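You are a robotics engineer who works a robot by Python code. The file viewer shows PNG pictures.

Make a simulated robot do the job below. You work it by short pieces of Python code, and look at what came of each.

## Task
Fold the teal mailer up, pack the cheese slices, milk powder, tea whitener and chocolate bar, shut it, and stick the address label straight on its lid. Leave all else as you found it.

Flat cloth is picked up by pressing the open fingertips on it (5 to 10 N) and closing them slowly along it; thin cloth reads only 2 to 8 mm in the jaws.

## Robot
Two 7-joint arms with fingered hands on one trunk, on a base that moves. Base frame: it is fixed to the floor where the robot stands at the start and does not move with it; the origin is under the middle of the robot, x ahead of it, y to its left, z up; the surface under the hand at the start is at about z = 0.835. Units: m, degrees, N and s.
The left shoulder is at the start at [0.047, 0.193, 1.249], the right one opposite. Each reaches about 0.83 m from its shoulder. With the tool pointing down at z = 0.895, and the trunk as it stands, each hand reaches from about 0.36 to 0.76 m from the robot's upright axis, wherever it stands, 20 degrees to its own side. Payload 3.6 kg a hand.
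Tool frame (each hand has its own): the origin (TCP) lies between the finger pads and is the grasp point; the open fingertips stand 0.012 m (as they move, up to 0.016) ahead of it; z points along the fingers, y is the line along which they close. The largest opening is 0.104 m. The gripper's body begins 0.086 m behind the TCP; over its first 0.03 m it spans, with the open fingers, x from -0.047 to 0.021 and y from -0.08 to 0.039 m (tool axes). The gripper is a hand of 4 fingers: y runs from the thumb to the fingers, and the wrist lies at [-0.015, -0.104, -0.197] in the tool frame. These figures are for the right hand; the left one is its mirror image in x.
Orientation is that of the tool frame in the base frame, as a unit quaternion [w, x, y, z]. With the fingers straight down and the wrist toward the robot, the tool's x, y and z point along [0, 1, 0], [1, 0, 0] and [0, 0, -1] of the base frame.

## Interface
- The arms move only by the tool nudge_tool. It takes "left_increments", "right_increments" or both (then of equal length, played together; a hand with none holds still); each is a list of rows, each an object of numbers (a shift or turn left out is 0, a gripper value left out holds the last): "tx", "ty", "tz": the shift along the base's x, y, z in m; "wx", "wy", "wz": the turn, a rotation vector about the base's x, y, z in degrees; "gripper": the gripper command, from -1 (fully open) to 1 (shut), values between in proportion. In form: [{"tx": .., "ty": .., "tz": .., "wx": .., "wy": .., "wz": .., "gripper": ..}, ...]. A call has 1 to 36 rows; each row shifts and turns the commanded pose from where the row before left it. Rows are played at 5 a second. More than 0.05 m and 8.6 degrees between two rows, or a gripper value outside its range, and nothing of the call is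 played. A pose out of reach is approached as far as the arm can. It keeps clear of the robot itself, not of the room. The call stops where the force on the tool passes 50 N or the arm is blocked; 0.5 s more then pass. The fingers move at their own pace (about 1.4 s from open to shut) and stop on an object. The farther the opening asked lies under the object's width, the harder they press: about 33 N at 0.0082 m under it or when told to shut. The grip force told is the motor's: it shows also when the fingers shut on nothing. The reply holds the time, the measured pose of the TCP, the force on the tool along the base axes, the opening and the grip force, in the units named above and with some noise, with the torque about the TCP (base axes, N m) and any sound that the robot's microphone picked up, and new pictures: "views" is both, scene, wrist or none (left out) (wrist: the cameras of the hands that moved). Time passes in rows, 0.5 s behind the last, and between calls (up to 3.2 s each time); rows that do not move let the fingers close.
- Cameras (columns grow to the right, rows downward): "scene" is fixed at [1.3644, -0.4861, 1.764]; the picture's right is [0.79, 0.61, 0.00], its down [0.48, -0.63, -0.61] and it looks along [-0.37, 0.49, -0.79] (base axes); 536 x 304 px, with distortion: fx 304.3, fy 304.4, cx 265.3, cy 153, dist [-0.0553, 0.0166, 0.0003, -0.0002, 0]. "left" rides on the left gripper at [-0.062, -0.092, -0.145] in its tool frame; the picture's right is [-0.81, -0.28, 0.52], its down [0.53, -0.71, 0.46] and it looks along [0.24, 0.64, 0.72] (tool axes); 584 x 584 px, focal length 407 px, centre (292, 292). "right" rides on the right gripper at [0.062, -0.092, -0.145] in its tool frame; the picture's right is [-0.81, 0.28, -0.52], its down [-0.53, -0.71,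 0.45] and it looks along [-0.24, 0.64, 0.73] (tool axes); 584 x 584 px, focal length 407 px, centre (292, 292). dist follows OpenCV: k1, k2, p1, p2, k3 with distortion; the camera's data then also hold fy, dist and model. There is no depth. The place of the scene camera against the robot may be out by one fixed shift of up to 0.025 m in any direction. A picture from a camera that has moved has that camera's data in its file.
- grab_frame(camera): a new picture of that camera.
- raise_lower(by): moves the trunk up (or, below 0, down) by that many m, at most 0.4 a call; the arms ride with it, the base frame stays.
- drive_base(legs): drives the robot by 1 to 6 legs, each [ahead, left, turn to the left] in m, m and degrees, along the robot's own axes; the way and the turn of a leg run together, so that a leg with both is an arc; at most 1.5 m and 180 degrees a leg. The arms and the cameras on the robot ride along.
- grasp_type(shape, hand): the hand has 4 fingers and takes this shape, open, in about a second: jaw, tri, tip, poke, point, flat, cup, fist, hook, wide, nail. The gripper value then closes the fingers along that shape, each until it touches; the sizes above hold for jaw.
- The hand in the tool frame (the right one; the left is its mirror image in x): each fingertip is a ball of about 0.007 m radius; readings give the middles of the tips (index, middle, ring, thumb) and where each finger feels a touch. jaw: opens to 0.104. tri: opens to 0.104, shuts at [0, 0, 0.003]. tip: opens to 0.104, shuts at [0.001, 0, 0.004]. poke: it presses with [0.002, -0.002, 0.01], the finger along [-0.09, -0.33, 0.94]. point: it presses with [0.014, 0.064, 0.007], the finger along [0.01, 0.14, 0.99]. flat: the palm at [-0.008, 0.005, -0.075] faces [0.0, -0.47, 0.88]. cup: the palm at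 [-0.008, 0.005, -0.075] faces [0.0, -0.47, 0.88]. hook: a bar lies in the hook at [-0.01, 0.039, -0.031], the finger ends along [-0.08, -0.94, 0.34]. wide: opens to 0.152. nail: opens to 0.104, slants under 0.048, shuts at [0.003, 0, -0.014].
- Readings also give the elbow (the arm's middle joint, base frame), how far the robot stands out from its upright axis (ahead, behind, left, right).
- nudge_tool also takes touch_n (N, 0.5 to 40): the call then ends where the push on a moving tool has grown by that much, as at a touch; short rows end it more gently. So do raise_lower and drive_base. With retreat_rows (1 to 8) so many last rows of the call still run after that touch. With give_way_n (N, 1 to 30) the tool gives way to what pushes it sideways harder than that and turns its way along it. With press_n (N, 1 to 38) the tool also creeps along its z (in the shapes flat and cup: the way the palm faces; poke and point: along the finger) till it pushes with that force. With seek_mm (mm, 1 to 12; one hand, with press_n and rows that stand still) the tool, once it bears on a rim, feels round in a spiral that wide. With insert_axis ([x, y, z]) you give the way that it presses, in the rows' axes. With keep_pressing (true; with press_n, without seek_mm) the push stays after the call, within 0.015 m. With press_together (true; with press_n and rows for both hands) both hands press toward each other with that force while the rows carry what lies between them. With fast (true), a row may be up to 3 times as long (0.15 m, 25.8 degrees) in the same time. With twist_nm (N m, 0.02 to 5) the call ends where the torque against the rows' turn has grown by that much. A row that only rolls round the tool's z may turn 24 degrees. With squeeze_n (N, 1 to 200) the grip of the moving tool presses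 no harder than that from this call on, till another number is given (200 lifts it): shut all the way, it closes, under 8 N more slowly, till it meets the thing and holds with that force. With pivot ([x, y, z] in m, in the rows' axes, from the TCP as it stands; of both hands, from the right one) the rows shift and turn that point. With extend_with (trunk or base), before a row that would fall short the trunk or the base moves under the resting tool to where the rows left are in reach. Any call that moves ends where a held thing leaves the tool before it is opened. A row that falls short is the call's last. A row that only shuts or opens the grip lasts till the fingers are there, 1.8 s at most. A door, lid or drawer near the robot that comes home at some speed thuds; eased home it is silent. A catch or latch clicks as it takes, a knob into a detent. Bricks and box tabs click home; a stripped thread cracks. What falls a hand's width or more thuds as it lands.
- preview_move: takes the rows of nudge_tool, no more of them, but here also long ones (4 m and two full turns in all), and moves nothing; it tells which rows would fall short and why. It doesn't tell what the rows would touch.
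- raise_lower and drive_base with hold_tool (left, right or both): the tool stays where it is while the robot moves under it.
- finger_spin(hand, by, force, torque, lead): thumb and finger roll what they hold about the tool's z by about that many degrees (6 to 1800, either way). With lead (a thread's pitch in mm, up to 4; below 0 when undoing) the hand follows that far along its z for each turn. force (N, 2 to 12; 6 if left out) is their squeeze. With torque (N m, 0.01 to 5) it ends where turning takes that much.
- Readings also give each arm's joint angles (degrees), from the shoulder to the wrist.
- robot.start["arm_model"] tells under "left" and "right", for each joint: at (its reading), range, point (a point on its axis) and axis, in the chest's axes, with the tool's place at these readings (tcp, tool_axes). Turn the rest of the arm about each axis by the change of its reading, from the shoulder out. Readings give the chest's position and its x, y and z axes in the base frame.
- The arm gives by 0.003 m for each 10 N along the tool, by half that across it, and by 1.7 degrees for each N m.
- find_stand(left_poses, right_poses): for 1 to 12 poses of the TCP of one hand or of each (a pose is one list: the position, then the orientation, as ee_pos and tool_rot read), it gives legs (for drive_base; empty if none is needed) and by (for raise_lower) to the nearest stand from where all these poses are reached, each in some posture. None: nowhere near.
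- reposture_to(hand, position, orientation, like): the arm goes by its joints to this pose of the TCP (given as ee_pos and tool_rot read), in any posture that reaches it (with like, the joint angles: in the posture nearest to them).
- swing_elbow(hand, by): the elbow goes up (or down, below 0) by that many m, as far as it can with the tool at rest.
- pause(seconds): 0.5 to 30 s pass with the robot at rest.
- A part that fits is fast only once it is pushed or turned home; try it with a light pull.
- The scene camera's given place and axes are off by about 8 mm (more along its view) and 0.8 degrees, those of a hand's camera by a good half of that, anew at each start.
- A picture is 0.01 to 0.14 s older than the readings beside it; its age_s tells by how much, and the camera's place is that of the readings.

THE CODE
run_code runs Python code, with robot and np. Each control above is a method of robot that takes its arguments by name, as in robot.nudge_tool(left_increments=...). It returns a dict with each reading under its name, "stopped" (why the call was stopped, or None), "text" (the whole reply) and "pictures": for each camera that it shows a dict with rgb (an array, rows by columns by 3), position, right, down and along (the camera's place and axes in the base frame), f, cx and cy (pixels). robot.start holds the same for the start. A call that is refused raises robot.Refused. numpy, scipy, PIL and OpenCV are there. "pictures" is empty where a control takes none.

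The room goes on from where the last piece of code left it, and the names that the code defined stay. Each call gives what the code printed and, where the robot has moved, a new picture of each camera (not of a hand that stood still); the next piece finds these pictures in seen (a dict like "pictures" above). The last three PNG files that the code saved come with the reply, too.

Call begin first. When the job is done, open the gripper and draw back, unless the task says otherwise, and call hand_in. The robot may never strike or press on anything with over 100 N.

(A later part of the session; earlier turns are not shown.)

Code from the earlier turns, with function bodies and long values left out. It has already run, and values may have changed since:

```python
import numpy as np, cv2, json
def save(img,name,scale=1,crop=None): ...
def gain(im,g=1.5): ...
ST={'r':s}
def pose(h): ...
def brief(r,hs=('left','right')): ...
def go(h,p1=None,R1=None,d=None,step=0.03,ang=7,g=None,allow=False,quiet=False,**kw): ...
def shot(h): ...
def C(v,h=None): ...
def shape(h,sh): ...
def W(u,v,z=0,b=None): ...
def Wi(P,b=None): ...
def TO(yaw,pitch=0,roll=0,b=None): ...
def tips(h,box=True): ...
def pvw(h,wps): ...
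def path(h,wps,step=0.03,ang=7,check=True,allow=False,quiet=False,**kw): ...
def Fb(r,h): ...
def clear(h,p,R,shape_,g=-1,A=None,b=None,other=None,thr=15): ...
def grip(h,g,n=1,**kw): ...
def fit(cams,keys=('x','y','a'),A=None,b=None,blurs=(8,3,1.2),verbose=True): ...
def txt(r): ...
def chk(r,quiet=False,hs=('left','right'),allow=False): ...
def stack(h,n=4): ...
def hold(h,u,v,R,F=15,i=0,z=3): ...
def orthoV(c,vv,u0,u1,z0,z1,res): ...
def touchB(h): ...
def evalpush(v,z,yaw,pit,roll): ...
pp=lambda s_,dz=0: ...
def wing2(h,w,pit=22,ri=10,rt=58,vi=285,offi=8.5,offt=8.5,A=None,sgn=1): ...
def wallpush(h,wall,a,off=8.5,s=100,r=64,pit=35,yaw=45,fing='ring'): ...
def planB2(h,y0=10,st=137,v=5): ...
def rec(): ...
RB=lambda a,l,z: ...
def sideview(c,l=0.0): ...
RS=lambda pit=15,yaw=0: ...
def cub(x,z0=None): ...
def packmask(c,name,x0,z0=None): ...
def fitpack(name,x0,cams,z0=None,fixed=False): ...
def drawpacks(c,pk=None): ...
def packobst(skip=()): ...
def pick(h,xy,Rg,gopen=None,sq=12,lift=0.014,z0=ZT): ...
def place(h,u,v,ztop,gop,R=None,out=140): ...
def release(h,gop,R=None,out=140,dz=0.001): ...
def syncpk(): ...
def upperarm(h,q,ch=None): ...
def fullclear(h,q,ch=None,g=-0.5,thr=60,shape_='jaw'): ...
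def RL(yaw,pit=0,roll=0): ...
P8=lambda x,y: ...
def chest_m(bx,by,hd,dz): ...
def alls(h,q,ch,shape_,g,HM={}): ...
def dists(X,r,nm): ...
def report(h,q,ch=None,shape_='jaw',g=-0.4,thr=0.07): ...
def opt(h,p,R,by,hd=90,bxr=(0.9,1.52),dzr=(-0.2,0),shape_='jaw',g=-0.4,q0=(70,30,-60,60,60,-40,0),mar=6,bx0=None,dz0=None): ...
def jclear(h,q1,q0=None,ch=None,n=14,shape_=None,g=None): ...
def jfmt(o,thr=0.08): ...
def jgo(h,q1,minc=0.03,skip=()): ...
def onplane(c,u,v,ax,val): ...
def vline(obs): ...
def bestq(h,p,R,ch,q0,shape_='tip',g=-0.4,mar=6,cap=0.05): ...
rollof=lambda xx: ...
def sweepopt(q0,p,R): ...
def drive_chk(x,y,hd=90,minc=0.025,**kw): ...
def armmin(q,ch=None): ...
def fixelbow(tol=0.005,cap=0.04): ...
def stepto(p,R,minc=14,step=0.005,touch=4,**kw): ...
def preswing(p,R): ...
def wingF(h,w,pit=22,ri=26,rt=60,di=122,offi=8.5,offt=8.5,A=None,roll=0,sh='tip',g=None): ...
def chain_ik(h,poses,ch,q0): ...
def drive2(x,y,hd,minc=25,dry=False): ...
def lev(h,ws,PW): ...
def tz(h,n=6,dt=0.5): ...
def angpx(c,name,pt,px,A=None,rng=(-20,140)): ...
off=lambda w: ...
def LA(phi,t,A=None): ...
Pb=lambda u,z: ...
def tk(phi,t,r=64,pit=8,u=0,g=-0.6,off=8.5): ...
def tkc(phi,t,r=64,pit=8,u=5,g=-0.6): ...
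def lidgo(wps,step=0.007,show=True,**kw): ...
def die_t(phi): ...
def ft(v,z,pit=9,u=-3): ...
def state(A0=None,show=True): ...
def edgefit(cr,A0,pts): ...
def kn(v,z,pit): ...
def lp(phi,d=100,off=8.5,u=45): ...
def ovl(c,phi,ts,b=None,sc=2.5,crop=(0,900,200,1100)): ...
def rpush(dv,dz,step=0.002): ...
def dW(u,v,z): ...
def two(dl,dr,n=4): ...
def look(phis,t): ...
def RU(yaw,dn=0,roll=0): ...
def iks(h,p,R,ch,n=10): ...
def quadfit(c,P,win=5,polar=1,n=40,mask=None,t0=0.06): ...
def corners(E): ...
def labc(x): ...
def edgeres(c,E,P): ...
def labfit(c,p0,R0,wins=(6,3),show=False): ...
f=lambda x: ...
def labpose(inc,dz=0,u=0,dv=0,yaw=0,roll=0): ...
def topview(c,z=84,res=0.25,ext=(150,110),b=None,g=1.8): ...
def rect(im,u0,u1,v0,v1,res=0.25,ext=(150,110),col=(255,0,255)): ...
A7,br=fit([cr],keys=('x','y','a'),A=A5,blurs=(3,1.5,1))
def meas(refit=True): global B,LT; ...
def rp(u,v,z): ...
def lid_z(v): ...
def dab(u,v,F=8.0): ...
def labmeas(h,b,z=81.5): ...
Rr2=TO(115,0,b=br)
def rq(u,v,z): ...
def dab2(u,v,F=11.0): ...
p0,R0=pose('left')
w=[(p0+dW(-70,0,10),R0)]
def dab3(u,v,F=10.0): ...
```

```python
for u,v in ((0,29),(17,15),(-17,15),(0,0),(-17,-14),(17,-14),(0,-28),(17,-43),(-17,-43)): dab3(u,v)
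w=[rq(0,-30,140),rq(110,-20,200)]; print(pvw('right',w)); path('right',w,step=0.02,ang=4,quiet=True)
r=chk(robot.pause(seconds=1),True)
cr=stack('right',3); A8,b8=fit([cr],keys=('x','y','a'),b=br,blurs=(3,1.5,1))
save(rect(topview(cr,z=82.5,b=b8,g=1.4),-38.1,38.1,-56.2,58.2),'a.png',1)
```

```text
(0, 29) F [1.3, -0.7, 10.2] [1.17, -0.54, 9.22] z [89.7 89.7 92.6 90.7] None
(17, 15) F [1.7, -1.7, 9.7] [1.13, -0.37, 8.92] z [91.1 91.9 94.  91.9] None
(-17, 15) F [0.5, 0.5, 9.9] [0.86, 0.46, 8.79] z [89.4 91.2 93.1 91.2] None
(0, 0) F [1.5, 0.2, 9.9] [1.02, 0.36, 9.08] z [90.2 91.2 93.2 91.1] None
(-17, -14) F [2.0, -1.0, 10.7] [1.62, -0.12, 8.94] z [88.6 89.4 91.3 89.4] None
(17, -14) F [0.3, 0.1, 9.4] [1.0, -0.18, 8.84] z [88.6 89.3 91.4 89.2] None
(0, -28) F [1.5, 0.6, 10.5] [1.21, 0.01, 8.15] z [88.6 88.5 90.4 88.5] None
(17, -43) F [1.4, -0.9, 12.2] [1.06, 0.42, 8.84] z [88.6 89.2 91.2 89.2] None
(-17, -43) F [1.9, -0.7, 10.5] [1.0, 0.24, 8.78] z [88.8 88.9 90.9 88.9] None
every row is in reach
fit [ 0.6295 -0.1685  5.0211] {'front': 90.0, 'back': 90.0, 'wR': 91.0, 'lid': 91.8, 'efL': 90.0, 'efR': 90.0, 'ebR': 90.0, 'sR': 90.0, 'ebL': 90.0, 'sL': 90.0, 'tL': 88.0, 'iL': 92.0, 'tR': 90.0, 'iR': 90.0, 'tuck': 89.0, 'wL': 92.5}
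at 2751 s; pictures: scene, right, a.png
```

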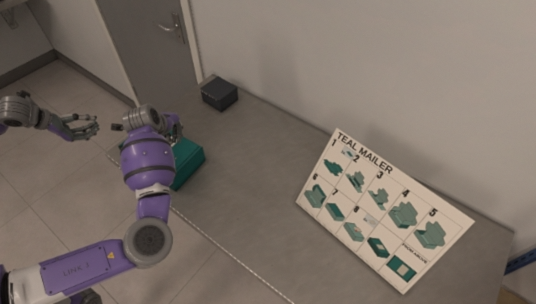

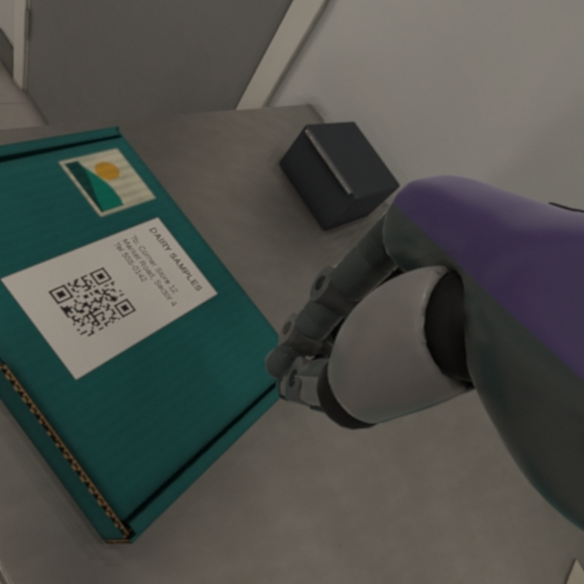

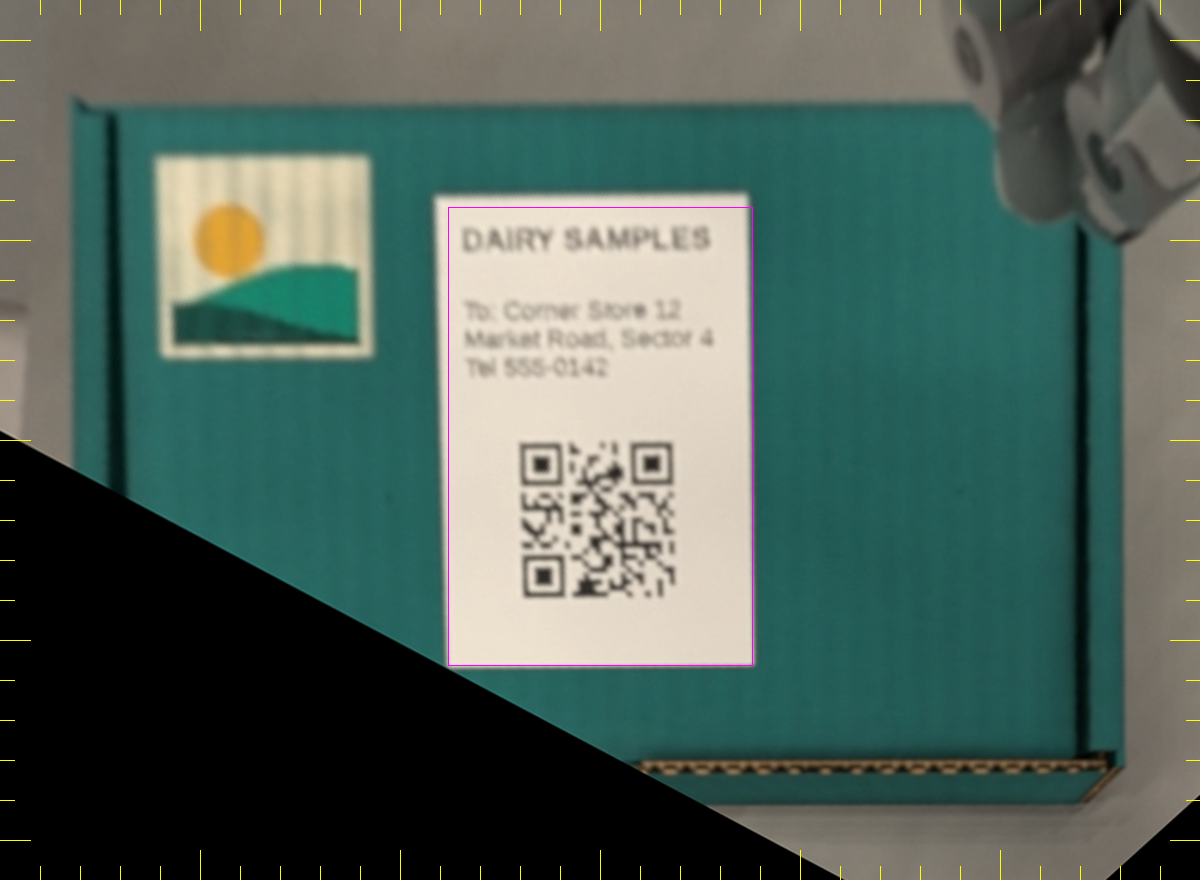

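```python
go('right',d=[0.03,-0.02,0.03],step=0.02,quiet=True)
grip('right',-1,4,squeeze_n=200); grip('left',-1,4,squeeze_n=200)
drive2(0.78,-1.02,90)
r=chk(robot.pause(seconds=20),True); brief(r)
cs=C(shot('scene'),'scene'); cr=stack('right',3); cl=stack('left',3)
save(gain(cs['rgb'],1.3),'a.png',3); save(gain(cr['rgb'],1.5)[:330,:450].copy(),'b.png',3); save(np.rot90(gain(cl['rgb'],1.4),2).copy(),'c.png',2)
```

```text
drive clear 64:l:sL/ring_tip 66:l:tL/ring_tip 67:l:front/ring_tip 69:l:efL/ring_tip 69:l:iL/ring_tip
base [0.7755, -1.0163, 89.9]
L p [ 0.5378 -0.5124  1.0296] F [0.9, -0.1, 0.2] T [0.0, 0.0, 0.02] w 0.0986 gf 0.2 J [50.5, 66.3, -37.1, 127.5, 51.3, -68.7, -144.7]
R p [ 0.8464 -0.4438  1.0677] F [-0.8, -0.2, 0.5] T [-0.01, 0.03, -0.01] w 0.102 gf 0.1 J [87.8, 31.6, -57.5, 94.5, 57.0, -78.1, 24.8]
  > left_mean force: [0.02, 0.02, 0.0]
  > right_mean force: [0.01, 0.04, -0.04]
  > stops so far: 2, the hardest at 54 N
at 2785 s; pictures: scene, right, left, a.png, b.png, c.png
```

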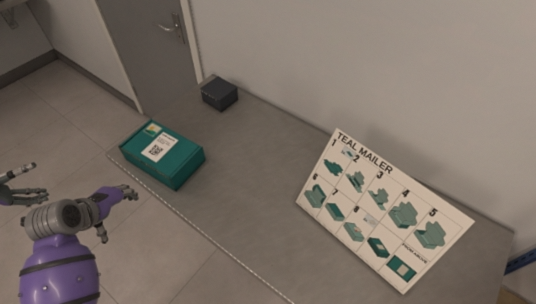

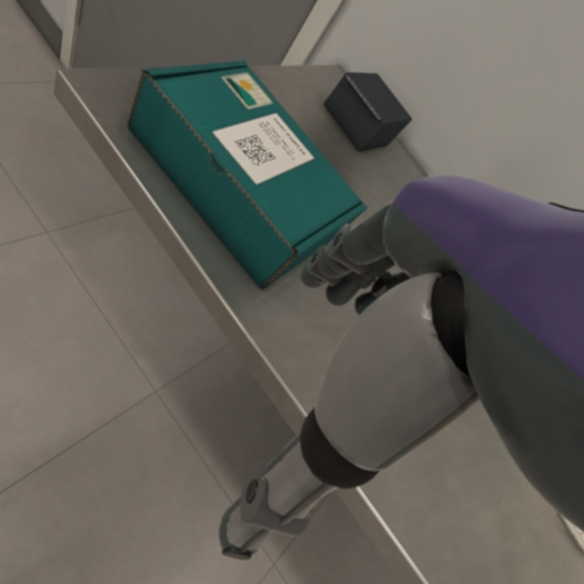

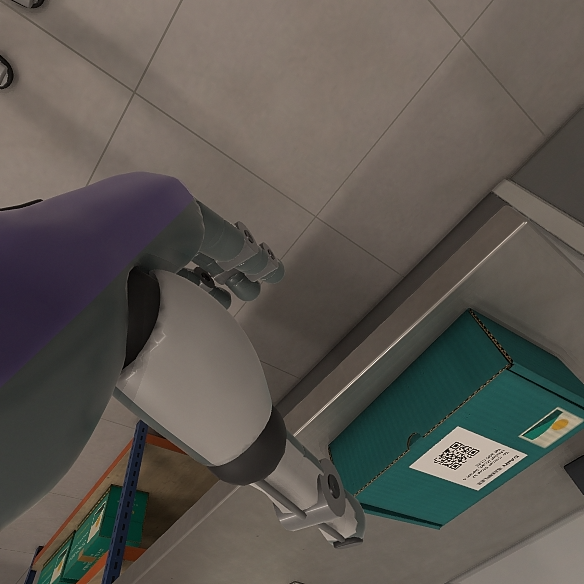

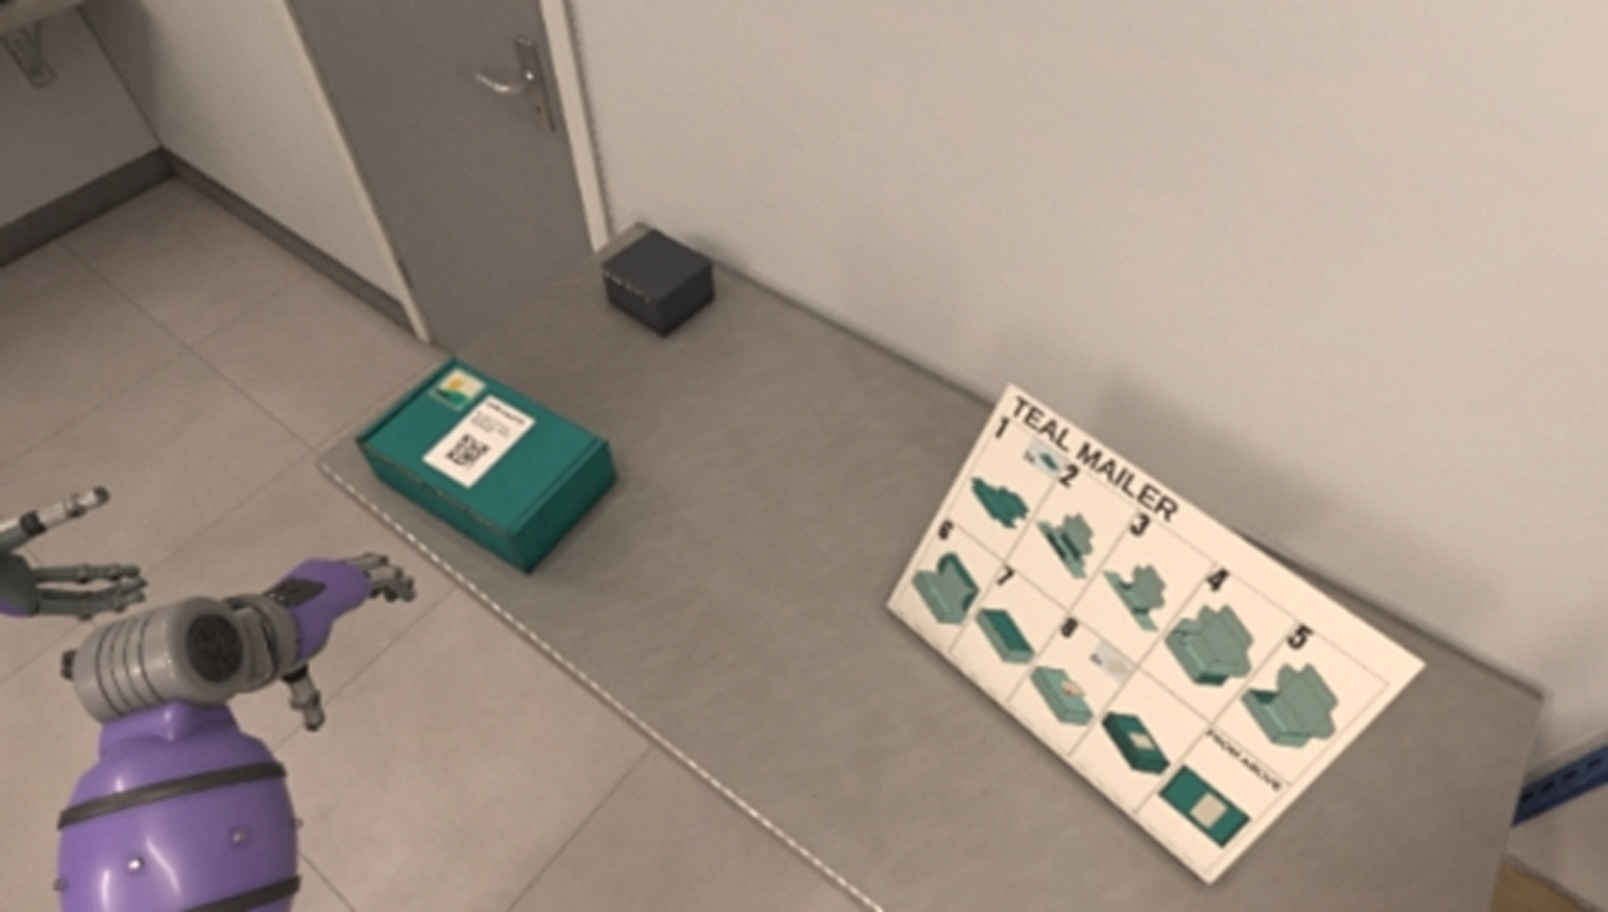

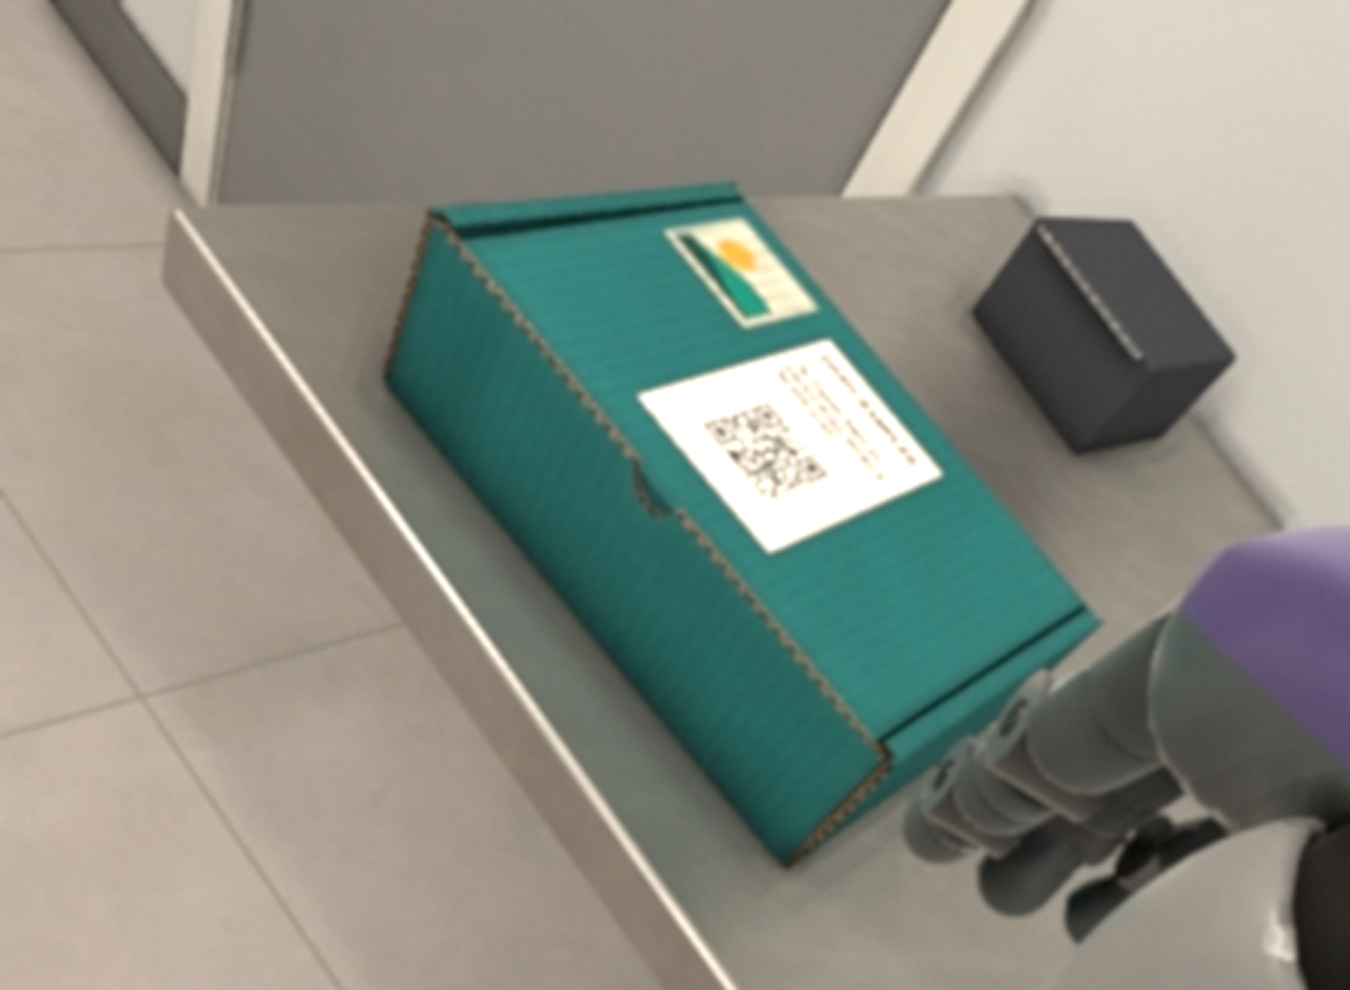

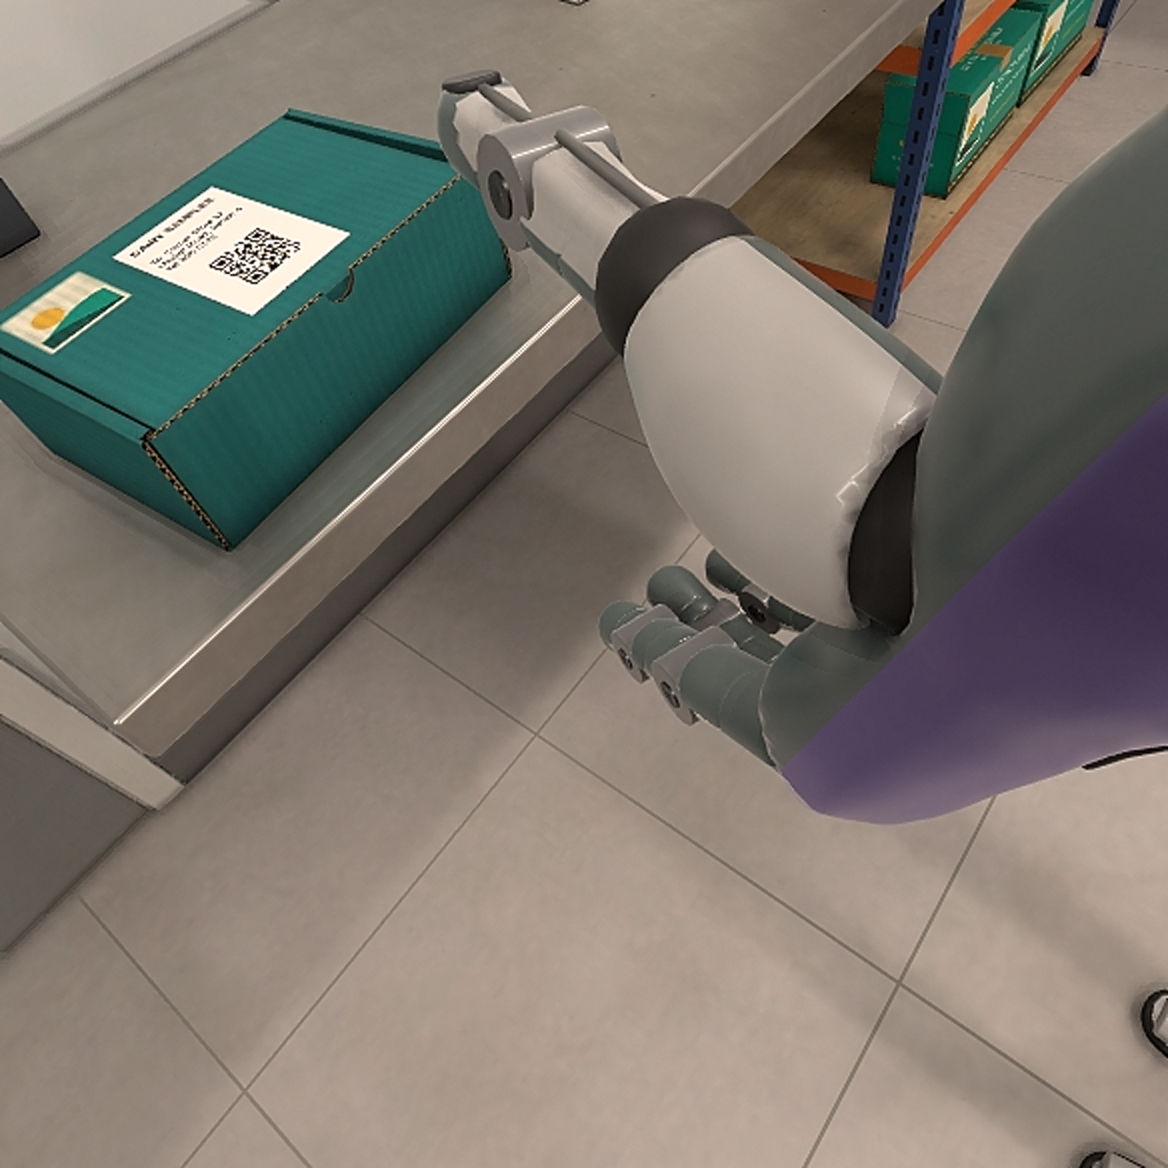

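Request:
hand_in()

```text
Handed in.
```

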